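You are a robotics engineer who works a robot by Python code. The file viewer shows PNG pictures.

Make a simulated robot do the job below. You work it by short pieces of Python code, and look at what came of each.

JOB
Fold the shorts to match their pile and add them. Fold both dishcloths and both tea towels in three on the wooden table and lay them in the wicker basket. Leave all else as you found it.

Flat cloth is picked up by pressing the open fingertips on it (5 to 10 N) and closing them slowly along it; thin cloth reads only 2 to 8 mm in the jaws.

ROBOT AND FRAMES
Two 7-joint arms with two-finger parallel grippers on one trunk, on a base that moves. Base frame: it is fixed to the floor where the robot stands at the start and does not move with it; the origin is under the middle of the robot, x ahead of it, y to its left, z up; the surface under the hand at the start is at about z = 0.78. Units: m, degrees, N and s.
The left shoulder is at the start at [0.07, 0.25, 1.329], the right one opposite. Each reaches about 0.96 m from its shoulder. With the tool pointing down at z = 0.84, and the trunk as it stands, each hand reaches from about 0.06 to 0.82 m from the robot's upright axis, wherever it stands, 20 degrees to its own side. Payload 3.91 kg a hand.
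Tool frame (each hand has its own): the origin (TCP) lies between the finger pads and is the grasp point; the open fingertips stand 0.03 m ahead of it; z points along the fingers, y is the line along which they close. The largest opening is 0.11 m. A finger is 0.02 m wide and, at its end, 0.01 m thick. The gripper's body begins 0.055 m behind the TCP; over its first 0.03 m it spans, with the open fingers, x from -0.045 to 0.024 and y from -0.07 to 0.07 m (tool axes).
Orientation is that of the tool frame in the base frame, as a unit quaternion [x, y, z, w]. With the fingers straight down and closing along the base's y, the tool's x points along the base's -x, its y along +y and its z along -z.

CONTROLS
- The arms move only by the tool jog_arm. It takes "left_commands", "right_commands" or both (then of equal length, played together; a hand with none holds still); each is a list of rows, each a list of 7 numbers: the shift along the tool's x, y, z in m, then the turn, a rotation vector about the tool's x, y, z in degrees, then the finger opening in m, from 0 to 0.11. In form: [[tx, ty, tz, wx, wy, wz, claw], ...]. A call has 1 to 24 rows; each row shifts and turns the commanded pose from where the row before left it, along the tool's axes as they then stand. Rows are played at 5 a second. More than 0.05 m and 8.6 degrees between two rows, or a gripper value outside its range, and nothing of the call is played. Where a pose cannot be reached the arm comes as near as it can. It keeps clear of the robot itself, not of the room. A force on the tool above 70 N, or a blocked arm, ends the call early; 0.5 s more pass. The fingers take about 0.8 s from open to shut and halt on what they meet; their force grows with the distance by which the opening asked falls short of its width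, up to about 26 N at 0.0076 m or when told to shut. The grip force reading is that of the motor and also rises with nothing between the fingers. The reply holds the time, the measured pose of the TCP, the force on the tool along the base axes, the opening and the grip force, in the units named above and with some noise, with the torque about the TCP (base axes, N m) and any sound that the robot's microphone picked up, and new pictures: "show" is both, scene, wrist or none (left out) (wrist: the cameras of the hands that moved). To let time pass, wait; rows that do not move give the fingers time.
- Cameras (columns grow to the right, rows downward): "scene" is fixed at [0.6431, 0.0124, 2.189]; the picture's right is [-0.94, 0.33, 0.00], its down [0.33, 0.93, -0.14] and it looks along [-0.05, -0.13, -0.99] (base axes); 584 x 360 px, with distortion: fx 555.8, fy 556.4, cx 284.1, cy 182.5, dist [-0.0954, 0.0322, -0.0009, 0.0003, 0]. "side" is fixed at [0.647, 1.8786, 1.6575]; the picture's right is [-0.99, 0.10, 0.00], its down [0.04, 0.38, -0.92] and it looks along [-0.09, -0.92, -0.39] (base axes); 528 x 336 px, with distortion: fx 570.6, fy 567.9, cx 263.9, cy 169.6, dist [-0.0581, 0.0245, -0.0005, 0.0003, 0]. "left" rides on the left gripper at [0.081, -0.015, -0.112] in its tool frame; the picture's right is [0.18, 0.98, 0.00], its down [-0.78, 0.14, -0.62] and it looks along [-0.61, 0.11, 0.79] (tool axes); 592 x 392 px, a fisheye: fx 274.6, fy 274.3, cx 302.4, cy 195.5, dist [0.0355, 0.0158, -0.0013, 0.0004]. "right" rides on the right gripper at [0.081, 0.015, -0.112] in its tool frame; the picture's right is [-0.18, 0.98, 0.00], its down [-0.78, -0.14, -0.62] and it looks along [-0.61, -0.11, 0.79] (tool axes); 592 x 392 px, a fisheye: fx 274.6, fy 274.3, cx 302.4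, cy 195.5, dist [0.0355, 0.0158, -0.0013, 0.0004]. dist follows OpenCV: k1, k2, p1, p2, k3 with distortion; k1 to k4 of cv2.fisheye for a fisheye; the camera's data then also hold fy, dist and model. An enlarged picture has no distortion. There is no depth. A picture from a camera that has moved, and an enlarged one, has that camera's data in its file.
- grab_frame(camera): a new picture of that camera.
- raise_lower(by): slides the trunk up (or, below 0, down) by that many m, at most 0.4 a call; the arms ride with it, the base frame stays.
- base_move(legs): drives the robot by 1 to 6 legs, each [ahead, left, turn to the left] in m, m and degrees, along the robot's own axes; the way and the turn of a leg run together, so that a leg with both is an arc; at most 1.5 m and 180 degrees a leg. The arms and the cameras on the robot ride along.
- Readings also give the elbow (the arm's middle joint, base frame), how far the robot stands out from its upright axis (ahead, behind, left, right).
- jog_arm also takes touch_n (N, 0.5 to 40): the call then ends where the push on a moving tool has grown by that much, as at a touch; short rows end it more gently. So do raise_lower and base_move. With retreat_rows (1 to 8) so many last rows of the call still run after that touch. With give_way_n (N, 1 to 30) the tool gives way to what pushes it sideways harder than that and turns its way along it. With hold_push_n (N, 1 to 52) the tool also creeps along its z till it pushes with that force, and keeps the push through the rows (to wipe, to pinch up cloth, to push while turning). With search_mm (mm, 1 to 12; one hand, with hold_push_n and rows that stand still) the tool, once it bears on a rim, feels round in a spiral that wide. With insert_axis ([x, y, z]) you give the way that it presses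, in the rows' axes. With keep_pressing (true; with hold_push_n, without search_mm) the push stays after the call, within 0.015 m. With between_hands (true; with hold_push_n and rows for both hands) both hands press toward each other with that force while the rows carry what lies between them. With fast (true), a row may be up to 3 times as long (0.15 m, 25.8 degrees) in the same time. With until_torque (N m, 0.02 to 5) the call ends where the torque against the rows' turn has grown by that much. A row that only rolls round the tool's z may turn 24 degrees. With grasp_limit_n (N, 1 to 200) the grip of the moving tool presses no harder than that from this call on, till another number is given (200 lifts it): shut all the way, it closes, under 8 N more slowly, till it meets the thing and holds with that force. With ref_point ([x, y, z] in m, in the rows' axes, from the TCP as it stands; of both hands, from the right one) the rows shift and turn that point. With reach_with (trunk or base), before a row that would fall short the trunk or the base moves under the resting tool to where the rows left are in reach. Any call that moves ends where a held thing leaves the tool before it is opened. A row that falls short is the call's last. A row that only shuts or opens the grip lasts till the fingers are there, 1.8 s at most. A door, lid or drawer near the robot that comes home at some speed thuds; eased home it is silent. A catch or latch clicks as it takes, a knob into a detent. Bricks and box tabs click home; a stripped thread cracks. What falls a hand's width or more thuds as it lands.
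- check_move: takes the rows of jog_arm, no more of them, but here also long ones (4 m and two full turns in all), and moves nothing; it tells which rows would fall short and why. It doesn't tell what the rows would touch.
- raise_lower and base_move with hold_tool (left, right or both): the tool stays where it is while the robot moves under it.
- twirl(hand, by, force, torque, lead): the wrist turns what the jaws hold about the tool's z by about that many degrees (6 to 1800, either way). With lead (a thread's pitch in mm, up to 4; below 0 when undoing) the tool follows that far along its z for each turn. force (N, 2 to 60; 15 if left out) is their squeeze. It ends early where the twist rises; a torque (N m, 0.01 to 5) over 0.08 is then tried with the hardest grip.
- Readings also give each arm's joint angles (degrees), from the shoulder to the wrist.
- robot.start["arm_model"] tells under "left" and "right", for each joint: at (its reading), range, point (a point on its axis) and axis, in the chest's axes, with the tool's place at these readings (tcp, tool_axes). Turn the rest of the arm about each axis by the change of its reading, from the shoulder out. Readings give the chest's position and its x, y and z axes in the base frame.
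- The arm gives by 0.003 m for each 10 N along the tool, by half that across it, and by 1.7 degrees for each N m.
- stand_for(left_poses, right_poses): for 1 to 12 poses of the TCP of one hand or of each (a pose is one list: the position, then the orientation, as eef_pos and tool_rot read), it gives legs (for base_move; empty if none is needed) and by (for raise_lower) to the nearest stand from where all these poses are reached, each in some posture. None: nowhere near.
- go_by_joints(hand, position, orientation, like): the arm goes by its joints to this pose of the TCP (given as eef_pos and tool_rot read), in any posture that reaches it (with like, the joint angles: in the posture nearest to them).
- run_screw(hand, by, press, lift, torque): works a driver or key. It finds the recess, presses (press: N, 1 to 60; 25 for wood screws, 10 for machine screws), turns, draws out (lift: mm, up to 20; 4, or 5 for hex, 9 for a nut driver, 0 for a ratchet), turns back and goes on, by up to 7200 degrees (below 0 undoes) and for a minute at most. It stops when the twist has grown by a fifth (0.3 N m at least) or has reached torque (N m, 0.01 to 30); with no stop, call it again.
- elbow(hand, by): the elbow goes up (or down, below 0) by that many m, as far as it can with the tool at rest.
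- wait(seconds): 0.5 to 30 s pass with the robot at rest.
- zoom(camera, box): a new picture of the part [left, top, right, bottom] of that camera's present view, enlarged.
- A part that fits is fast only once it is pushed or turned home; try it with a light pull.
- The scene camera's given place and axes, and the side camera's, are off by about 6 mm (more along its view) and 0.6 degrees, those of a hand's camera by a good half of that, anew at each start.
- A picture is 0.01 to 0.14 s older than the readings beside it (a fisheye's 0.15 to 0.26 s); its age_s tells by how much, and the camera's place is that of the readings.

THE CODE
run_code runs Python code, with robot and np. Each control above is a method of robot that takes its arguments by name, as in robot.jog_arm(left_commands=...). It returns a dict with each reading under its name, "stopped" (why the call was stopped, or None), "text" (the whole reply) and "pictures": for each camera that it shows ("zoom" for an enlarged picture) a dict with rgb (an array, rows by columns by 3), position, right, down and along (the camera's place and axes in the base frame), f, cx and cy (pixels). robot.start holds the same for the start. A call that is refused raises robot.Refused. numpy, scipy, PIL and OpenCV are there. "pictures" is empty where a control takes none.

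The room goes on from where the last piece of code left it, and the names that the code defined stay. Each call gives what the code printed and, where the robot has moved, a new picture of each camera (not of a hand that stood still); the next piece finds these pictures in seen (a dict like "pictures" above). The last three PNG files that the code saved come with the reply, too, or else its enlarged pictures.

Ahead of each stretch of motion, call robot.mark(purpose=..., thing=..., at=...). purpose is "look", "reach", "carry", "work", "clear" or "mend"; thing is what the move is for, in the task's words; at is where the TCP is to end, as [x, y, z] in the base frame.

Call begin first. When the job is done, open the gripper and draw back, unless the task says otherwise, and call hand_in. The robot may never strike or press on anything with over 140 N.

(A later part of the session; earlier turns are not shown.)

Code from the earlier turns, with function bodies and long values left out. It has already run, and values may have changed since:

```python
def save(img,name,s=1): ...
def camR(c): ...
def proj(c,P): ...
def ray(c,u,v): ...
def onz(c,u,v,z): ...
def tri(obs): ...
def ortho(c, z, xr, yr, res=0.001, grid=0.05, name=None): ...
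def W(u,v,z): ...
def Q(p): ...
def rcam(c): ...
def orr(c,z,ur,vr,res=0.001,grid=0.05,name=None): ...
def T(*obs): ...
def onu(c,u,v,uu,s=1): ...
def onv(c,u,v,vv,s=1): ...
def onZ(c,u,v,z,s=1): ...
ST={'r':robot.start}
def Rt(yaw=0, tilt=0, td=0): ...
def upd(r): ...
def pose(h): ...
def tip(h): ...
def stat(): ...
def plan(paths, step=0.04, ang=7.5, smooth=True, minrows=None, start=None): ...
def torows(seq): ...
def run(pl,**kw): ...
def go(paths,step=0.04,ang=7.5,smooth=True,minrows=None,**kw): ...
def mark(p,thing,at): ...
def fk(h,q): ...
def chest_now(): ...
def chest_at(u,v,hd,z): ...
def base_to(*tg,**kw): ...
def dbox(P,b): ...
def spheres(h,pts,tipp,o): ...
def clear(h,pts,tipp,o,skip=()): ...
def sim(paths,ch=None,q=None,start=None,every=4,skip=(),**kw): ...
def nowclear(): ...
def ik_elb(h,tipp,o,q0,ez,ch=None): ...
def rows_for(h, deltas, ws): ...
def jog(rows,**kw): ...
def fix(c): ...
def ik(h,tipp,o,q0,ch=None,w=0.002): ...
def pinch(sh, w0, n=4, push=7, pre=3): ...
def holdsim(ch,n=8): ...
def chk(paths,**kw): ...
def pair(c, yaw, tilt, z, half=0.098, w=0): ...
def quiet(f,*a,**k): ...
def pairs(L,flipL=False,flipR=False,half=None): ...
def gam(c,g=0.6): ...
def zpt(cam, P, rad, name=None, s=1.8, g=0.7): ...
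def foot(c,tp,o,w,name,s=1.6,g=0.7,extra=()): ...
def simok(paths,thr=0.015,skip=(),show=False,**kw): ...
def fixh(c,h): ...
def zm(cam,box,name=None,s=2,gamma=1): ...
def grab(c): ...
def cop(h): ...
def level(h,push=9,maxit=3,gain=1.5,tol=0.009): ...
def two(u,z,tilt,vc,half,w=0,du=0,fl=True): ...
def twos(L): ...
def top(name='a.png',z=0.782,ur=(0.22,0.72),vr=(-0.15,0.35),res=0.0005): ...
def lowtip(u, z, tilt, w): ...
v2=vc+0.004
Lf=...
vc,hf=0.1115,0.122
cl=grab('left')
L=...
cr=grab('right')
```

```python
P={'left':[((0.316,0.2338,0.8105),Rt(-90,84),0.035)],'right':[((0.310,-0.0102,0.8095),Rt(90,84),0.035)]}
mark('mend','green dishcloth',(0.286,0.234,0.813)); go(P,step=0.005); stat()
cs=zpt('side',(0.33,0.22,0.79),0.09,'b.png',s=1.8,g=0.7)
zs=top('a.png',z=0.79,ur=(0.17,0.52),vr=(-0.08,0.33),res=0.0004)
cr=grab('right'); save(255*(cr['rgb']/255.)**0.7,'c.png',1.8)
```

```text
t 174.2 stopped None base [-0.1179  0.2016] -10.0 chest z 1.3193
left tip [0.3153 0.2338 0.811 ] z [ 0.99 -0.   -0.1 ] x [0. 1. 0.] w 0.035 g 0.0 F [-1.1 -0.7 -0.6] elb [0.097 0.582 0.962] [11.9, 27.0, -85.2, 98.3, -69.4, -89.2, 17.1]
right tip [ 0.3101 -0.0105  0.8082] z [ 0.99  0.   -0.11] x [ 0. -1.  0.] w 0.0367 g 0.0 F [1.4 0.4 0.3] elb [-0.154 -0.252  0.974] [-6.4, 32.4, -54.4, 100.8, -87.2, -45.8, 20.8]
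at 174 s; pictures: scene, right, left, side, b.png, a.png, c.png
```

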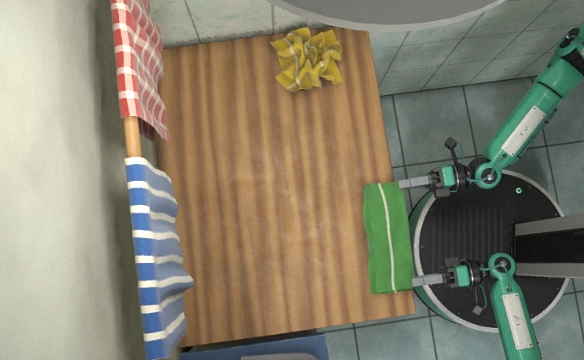

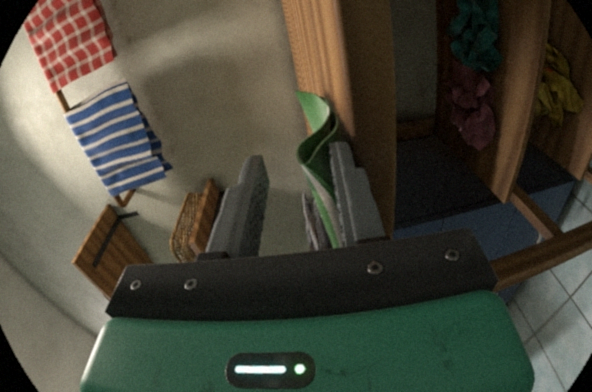

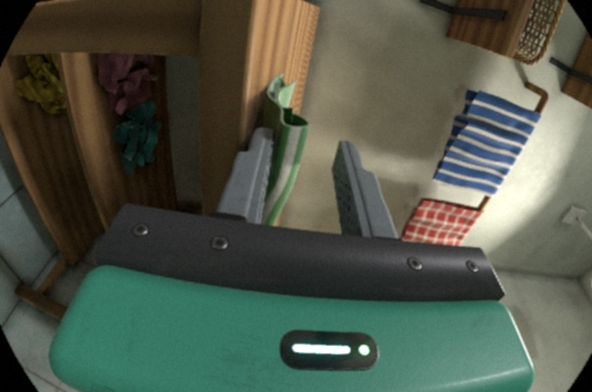

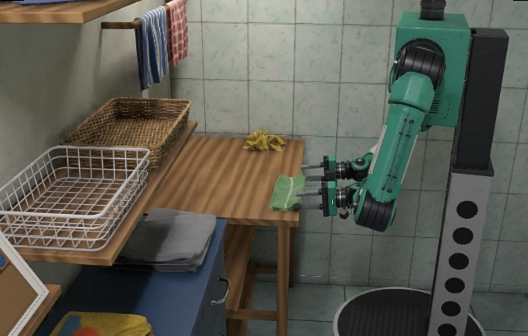

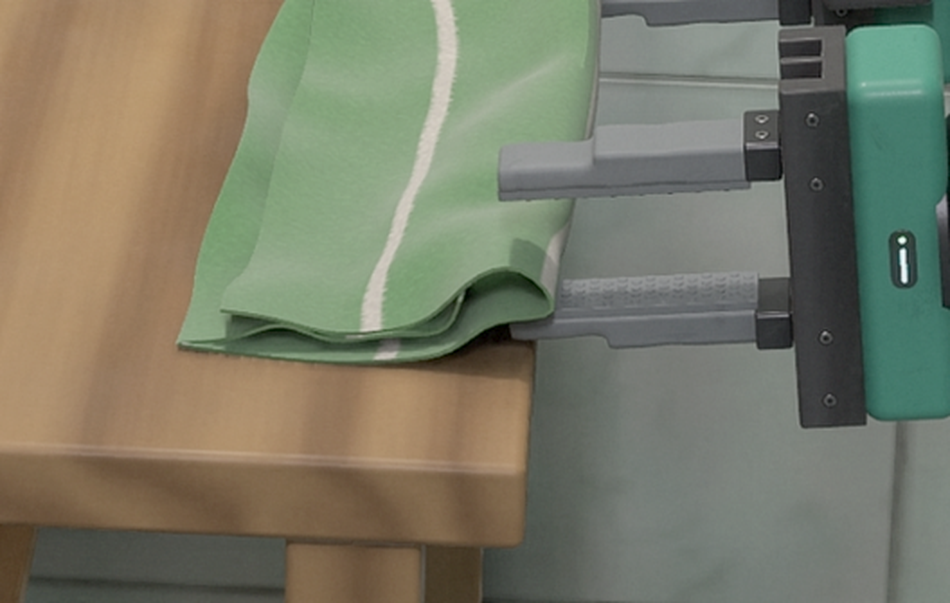

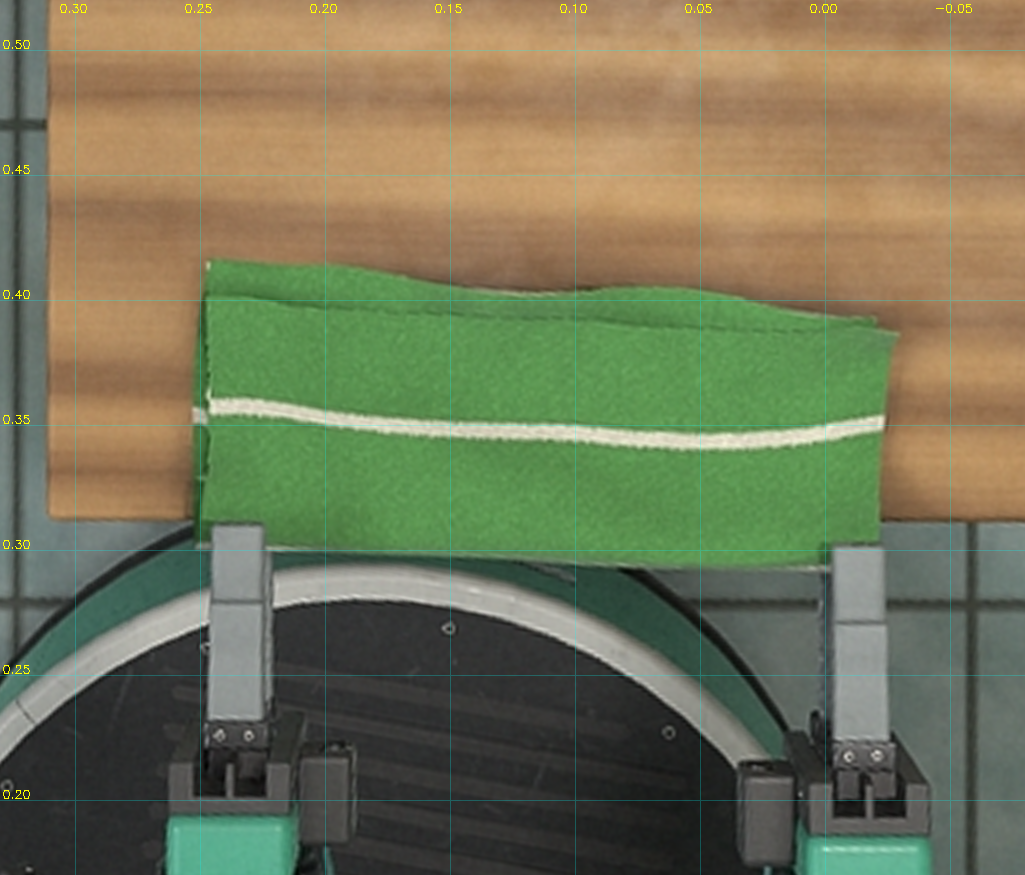

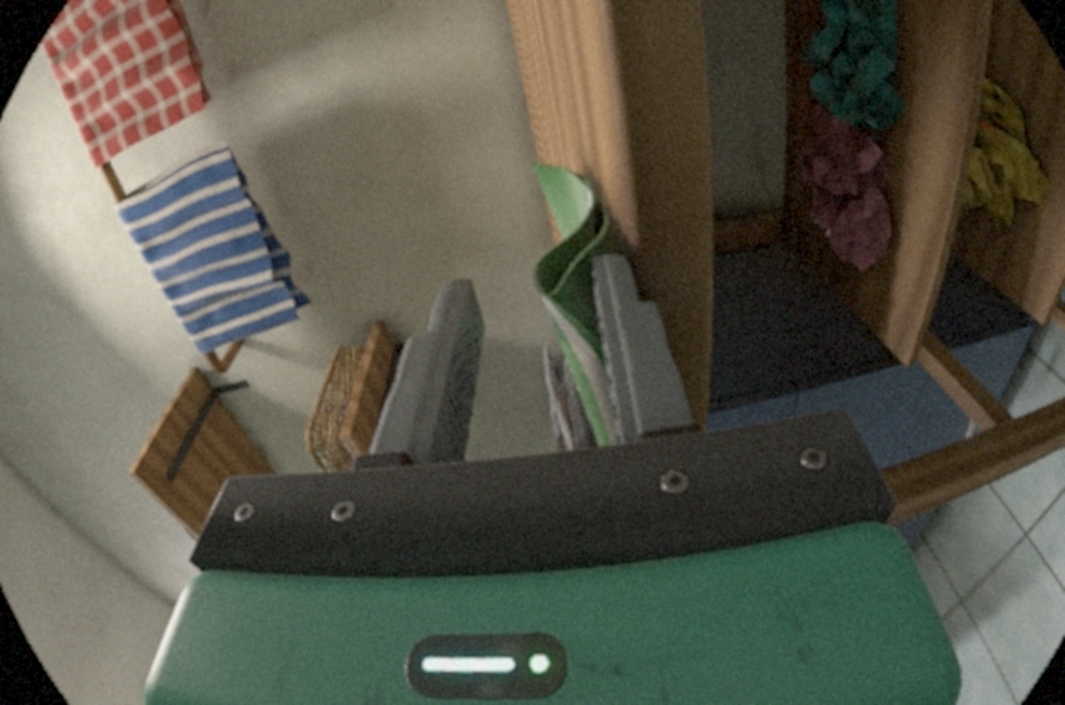

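```python
P={'left':[((0.315,0.2338,0.797),Rt(-90,84),0.0),(None,None,0.0)],'right':[((0.310,-0.0102,0.795),Rt(90,84),0.0),(None,None,0.0)]}
mark('mend','green dishcloth',(0.285,0.234,0.80)); go(P,minrows=[4,2]); stat()
if min(ST['r']['left_gripper_opening'] if 'left_gripper_opening' in ST['r'] else 1,1)>0:
    print([k for k in ST['r'].keys()])
```

```text
t 175.5 stopped None base [-0.1179  0.2016] -10.0 chest z 1.3195
left tip [0.3147 0.2334 0.7969] z [ 0.99 -0.   -0.11] x [ 0.    1.   -0.01] w 0.0027 g 17.5 F [-1.1 -0.7 -0.1] elb [0.098 0.578 0.961] [12.1, 26.3, -86.0, 95.8, -69.2, -89.1, 19.5]
right tip [ 0.3105 -0.01    0.7957] z [ 0.99  0.01 -0.1 ] x [ 0.01 -1.   -0.  ] w 0.0034 g 26.0 F [1.2 0.  0.7] elb [-0.15  -0.248  0.971] [-5.8, 31.7, -55.1, 98.0, -89.7, -46.3, 24.5]
['stopped', 'text', 'clock', 'left_eef_pos', 'left_tool_rot', 'left_ft_force', 'left_wrist_torque', 'left_width', 'left_gripper_force', 'left_joint angles', 'left_elbow', 'right_eef_pos', 'right_tool_rot', 'right_ft_force', 'right_wrist_torque', 'right_width', 'right_gripper_force', 'right_joint angles', 'right_elbow', 'trunk travel left (down, up)', 'robot x, y, heading', 'stands out', 'chest position', 'chest axes', 'pictures', 'arm_model', "left joints allow a turn about the tool's z of", "right joints allow a turn about the tool's z of", 'the right forearm leant on something, up to 38 N', 'stops so far', 'stopped in row 2 (right hand)', 'the right forearm leant on something, up to 29 N', 'the right forearm leant on something, up to 4 N', 'stopped in row 4 (left hand)', 'left_mean force', 'right_mean force']
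at 175 s; pictures: scene, right, left, side
```

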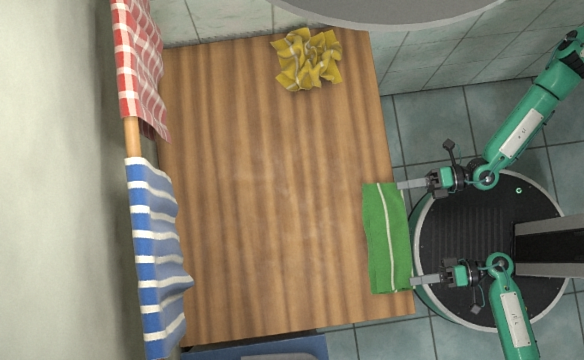

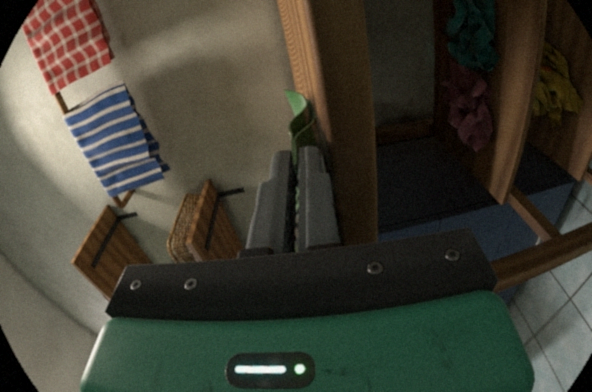

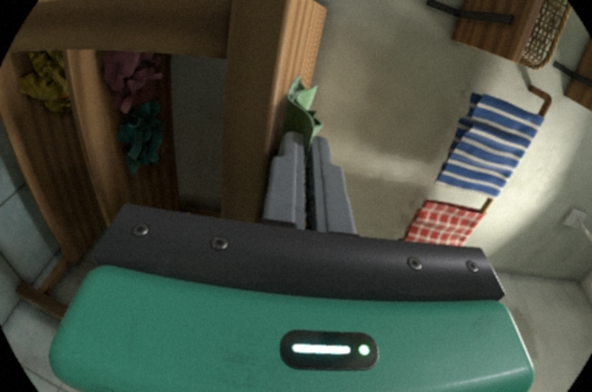

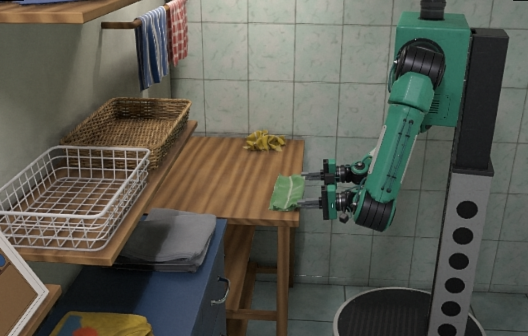

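```python
P={'left':[((0.269,0.2338,0.786),Rt(-90,100),0.0)],'right':[((0.274,-0.0102,0.786),Rt(90,100),0.0)]}
mark('mend','green dishcloth',(0.24,0.234,0.781)); go(P,step=0.012)
def lt(h,u,z,t,w,v): 
    a,b=lowtip(u,z,t,w); return ((a,v,b),Rt(-90 if h=='left' else 90,t),w)
P={'left':[lt('left',0.272,0.765,103,0.045,0.2338),lt('left',0.276,0.742,105,0.07,0.2338)]}
if simok(P,skip=('table',)): go(P,step=0.01,minrows=[3,2]); stat()
cs=zpt('side',(0.31,0.22,0.78),0.09,'b.png',s=1.8,g=0.7)
zs=top('a.png',z=0.782,ur=(0.17,0.52),vr=(-0.08,0.33),res=0.0004)
```

```text
left worst (0.327, 'handles', 'body', 2)
t 178.9 stopped None base [-0.1179  0.2016] -10.0 chest z 1.3195
left tip [0.2673 0.2339 0.7753] z [ 0.97 -0.    0.25] x [-0.  1.  0.] w 0.0699 g 0.0 F [-1.  -0.5 -0.4] elb [0.071 0.532 0.939] [9.0, 18.8, -90.1, 75.1, -89.5, -101.4, 31.4]
right tip [ 0.2734 -0.0106  0.7854] z [ 0.99 -0.    0.16] x [-0.   -1.    0.01] w 0.0034 g 25.6 F [ 1.4 -0.   0.6] elb [-0.145 -0.236  0.965] [-4.8, 29.9, -61.4, 86.0, -111.9, -62.9, 43.7]
at 179 s; pictures: scene, right, left, side, b.png, a.png
```

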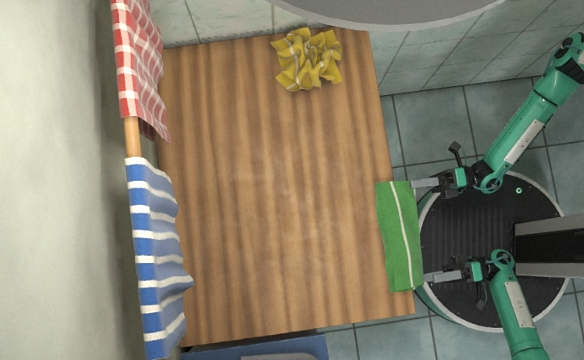

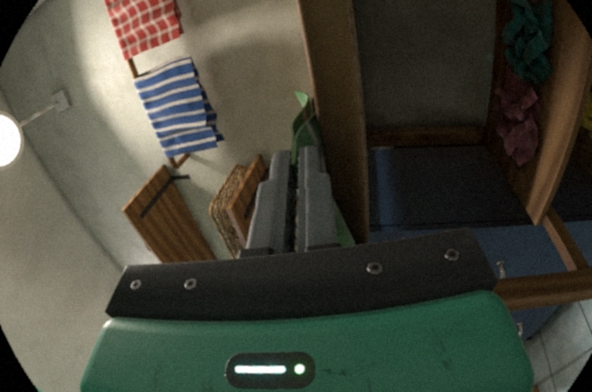

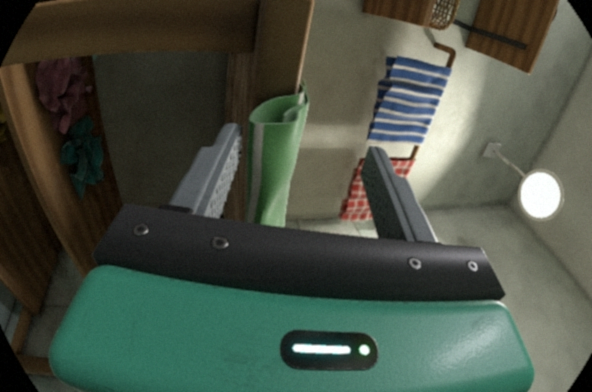

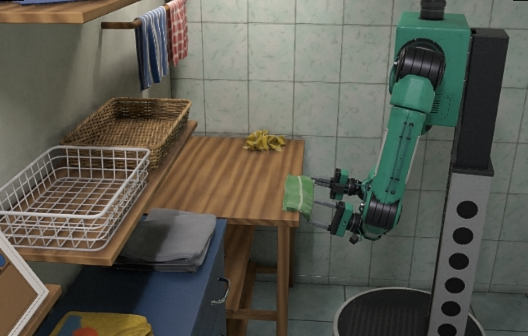

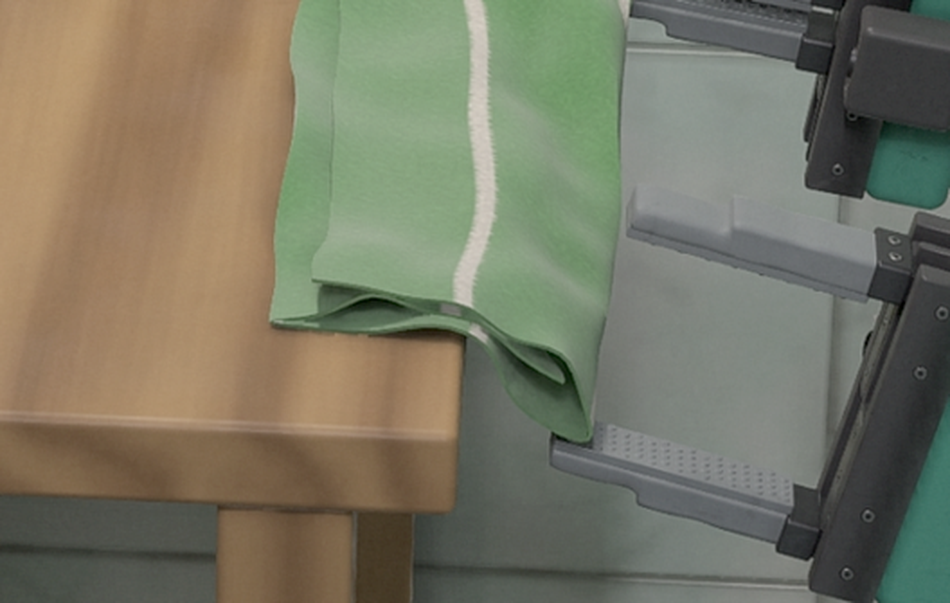

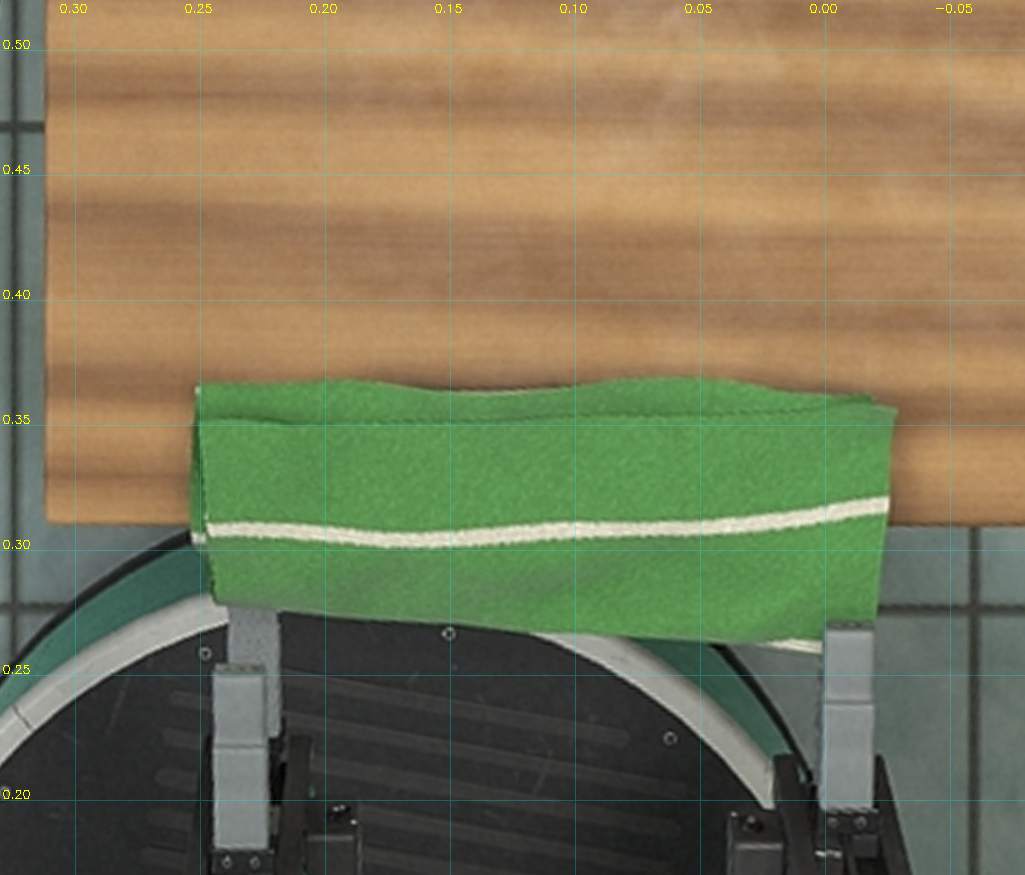

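```python
v=0.2338
P={'left':[lt('left',0.285,0.737,105,0.07,v),lt('left',0.300,0.741,105,0.07,v),lt('left',0.3005,0.756,104,0.065,v),lt('left',0.297,0.770,102,0.05,v),lt('left',0.296,0.779,98,0.028,v)]}
mark('mend','green dishcloth',(0.265,0.234,0.788)); go(P,step=0.010,minrows=[1,2,2,2,2]); stat()
cs=zpt('side',(0.31,0.22,0.78),0.09,'b.png',s=1.8,g=0.7)
```

```text
t 181.0 stopped None base [-0.1179  0.2016] -10.0 chest z 1.3195
left tip [0.2937 0.2337 0.7926] z [0.99 0.   0.15] x [-0.  1. -0.] w 0.0279 g 0.0 F [-1.1 -0.4 -0.5] elb [0.082 0.553 0.948] [10.2, 22.2, -87.8, 83.9, -84.2, -95.9, 26.9]
right tip [ 0.2734 -0.0105  0.7855] z [ 0.99 -0.    0.16] x [-0.   -1.    0.01] w 0.0034 g 25.7 F [ 1.4 -0.   0.6] elb [-0.145 -0.236  0.965] [-4.9, 29.9, -61.4, 86.0, -111.9, -62.9, 43.7]
at 181 s; pictures: scene, left, side, b.png
```

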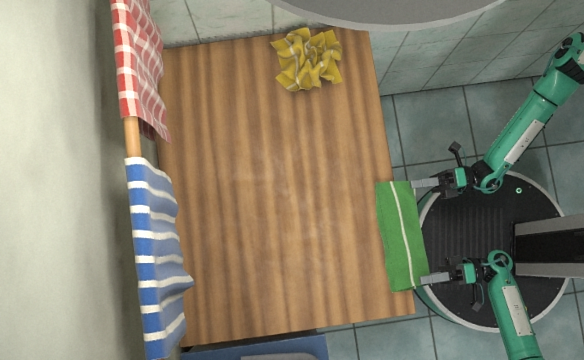

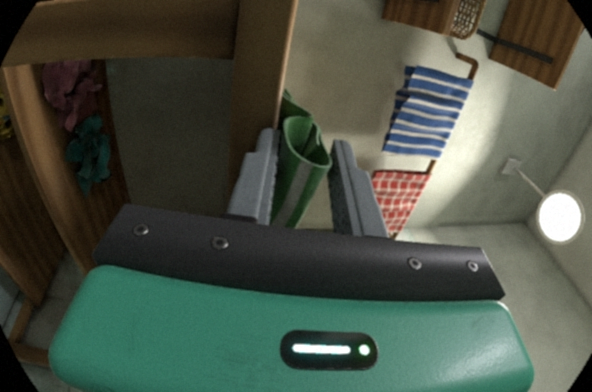

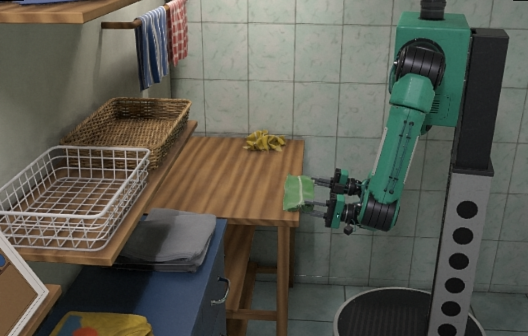

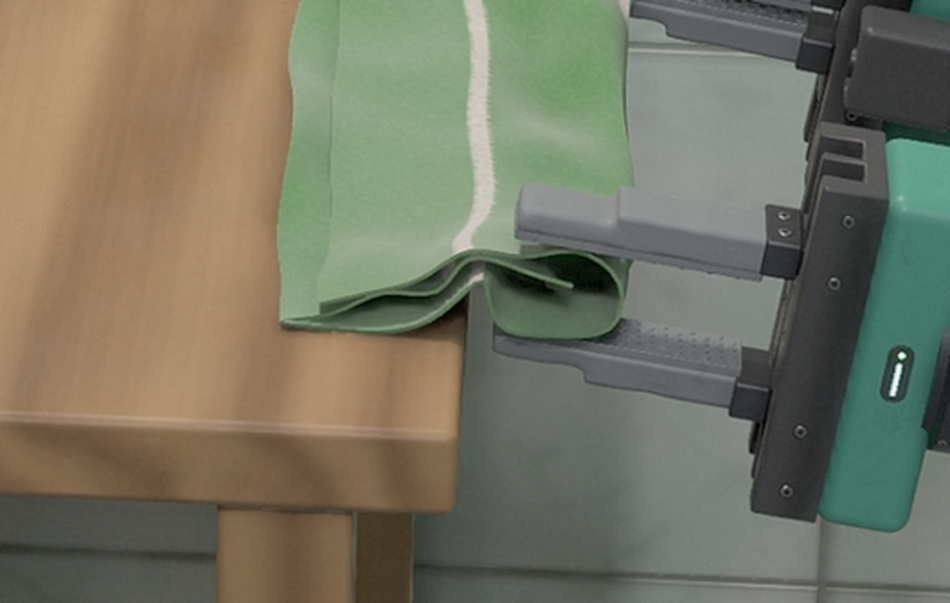

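```python
P={'left':[lt('left',0.289,0.781,98,0.027,v),lt('left',0.289,0.785,96,0.0,v),(None,None,0)]}
go(P,step=0.010,minrows=[2,3,2]); stat()
cs=zpt('side',(0.31,0.22,0.78),0.09,'b.png',s=1.8,g=0.7)
zs=top('a.png',z=0.782,ur=(0.17,0.52),vr=(-0.08,0.33),res=0.0004)
```

```text
t 182.5 stopped None base [-0.1179  0.2016] -10.0 chest z 1.3195
left tip [0.2892 0.2344 0.7855] z [ 0.99 -0.    0.1 ] x [ 0.  1. -0.] w 0.0036 g 19.4 F [-0.9 -0.6 -0.3] elb [0.078 0.556 0.948] [9.5, 22.6, -87.6, 84.8, -82.7, -94.6, 26.8]
right tip [ 0.2734 -0.0105  0.7855] z [ 0.99 -0.    0.16] x [-0.   -1.    0.01] w 0.0034 g 26.0 F [ 1.4 -0.   0.5] elb [-0.145 -0.236  0.965] [-4.9, 29.9, -61.4, 86.0, -111.9, -62.9, 43.7]
at 183 s; pictures: scene, left, side, b.png, a.png
```

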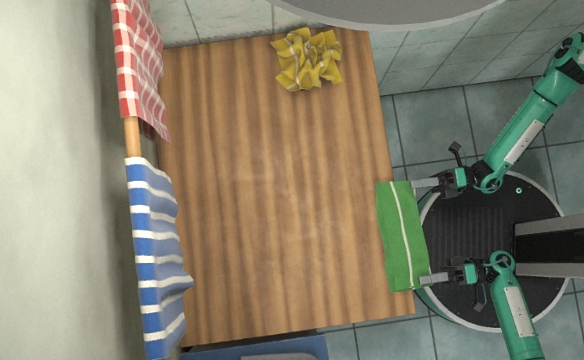

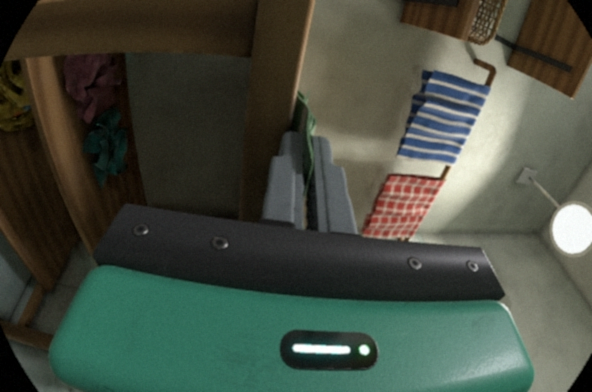

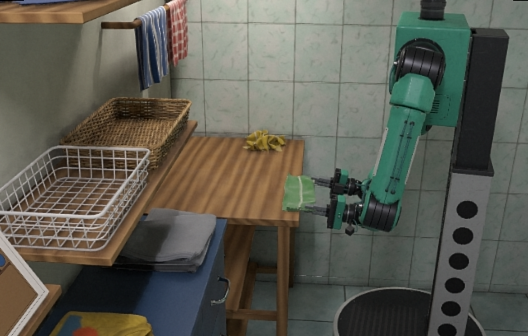

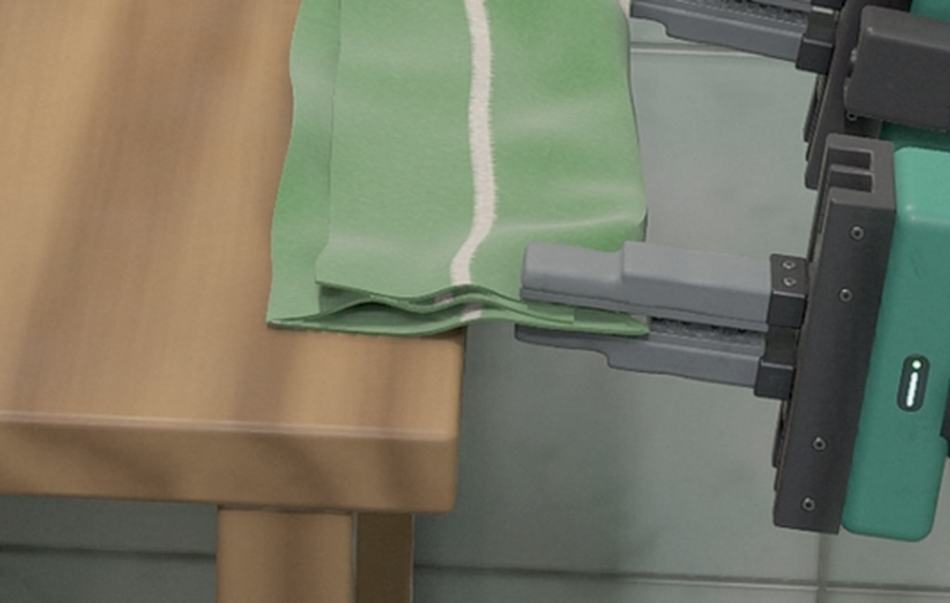

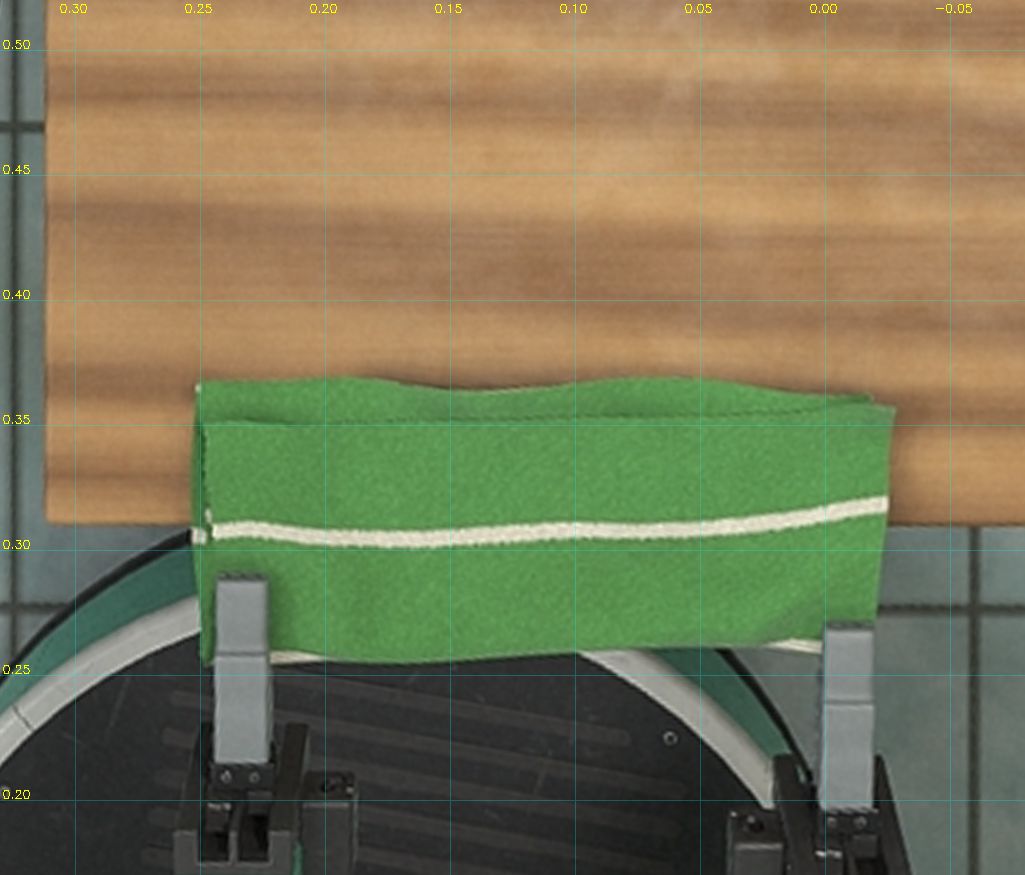

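```python
v=-0.009
P={'right':[lt('right',0.276,0.765,103,0.045,v),lt('right',0.279,0.740,105,0.07,v),lt('right',0.290,0.737,105,0.07,v),lt('right',0.300,0.741,105,0.07,v),lt('right',0.3005,0.756,104,0.065,v),lt('right',0.296,0.770,102,0.05,v),lt('right',0.291,0.780,98,0.028,v)]}
if simok(P,skip=('table',)):
    mark('mend','green dishcloth',(0.26,-0.009,0.788)); go(P,step=0.012,minrows=[3,2,1,1,2,2,2]); stat()
cr=grab('right'); save(255*(cr['rgb']/255.)**0.7,'c.png',1.8)
zs=top('a.png',z=0.782,ur=(0.17,0.52),vr=(-0.08,0.33),res=0.0004)
```

```text
right worst (0.162, 'swall', 'elbow', 7)
t 185.4 stopped None base [-0.1179  0.2016] -10.0 chest z 1.3195
left tip [0.2891 0.2345 0.7855] z [ 0.99 -0.    0.1 ] x [ 0.  1. -0.] w 0.0036 g 19.8 F [-1.1 -0.5 -0.2] elb [0.078 0.556 0.948] [9.5, 22.6, -87.6, 84.8, -82.7, -94.6, 26.8]
right tip [ 0.2881 -0.009   0.7943] z [ 0.99 -0.    0.15] x [-0.   -1.   -0.01] w 0.028 g 0.0 F [ 1.4 -0.   0.8] elb [-0.141 -0.237  0.964] [-4.2, 29.8, -60.4, 87.9, -109.6, -60.3, 42.2]
at 185 s; pictures: scene, right, side, c.png, a.png
```

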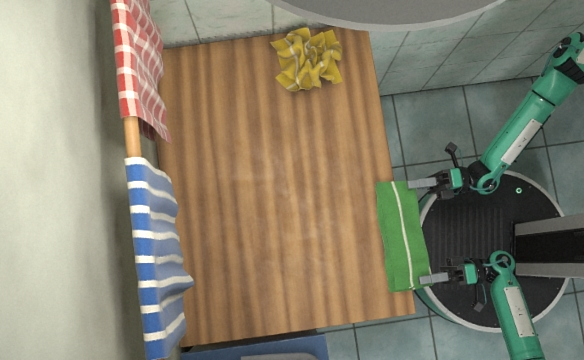

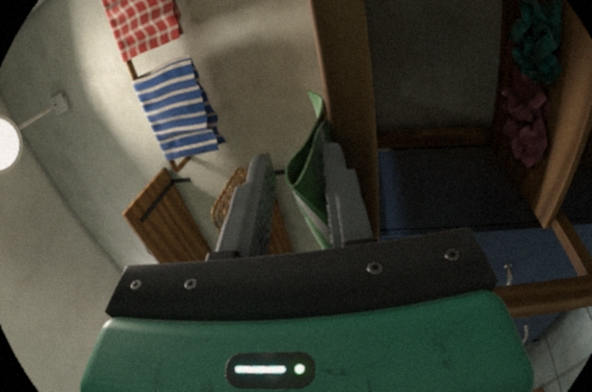

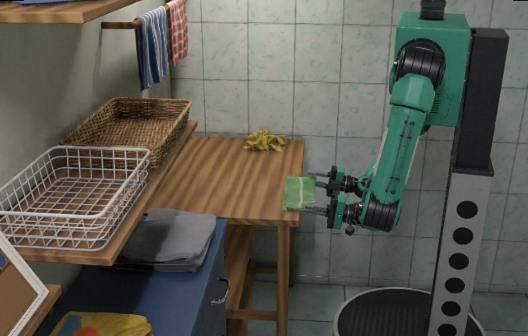

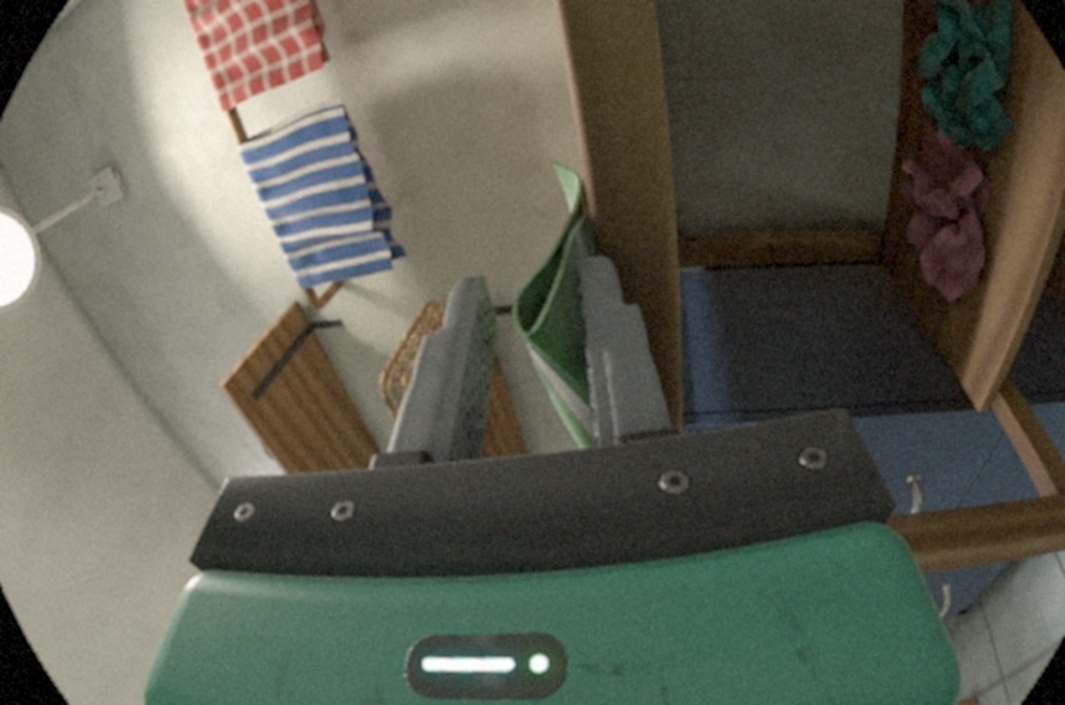

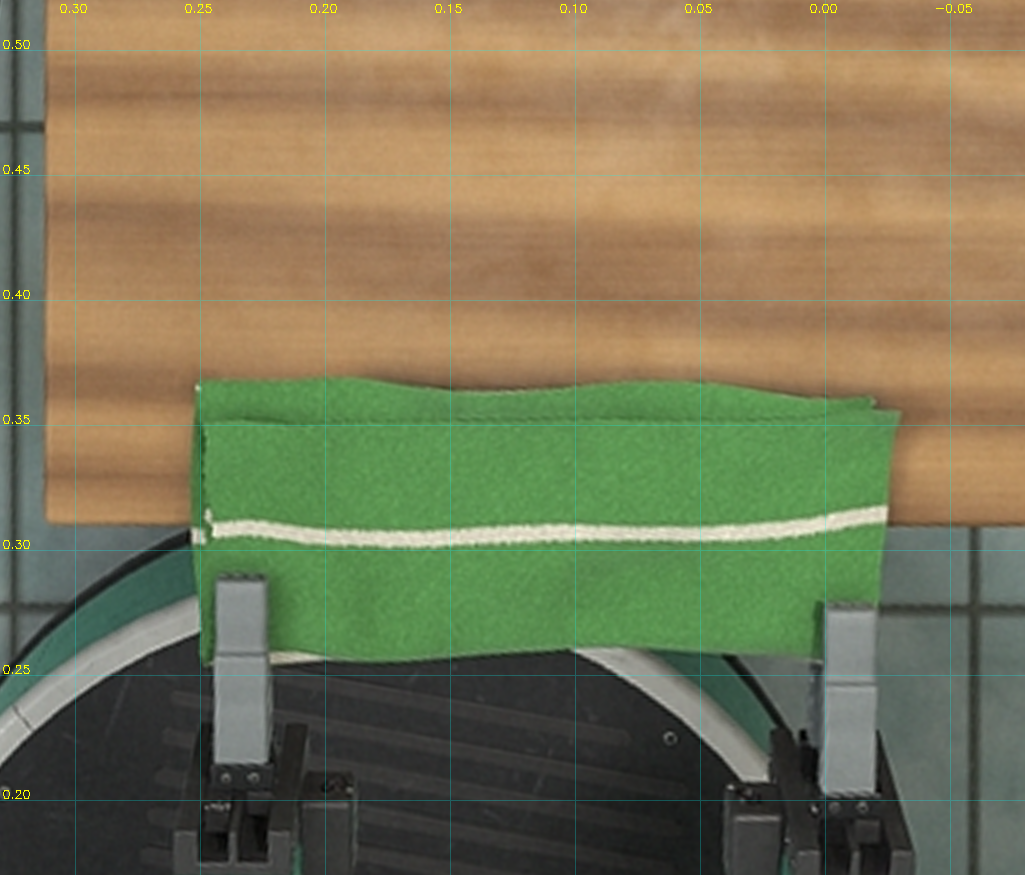

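```python
z1=zm('right',(250,80,360,230),'a.png',1.6,0.55)
P={'right':[lt('right',0.291,0.785,96,0.0,v),(None,None,0)]}
go(P,step=0.010,minrows=[3,2]); stat()
z1=zm('right',(250,80,360,230),'b.png',1.6,0.55)
zs=top('c.png',z=0.782,ur=(0.17,0.52),vr=(-0.08,0.33),res=0.0004)
```

```text
t 186.5 stopped None base [-0.1179  0.2016] -10.0 chest z 1.3195
left tip [0.2892 0.2345 0.7854] z [ 0.99 -0.    0.1 ] x [ 0.  1. -0.] w 0.0036 g 18.4 F [-0.9 -0.4 -0.3] elb [0.078 0.556 0.948] [9.5, 22.6, -87.6, 84.9, -82.7, -94.6, 26.8]
right tip [ 0.2912 -0.0092  0.7854] z [ 0.99 -0.    0.11] x [-0. -1.  0.] w 0.0039 g 9.5 F [1.5 0.2 0.4] elb [-0.141 -0.236  0.964] [-4.2, 29.7, -60.0, 87.7, -108.0, -58.5, 40.8]
at 187 s; pictures: scene, right, side, a.png, b.png, c.png
```

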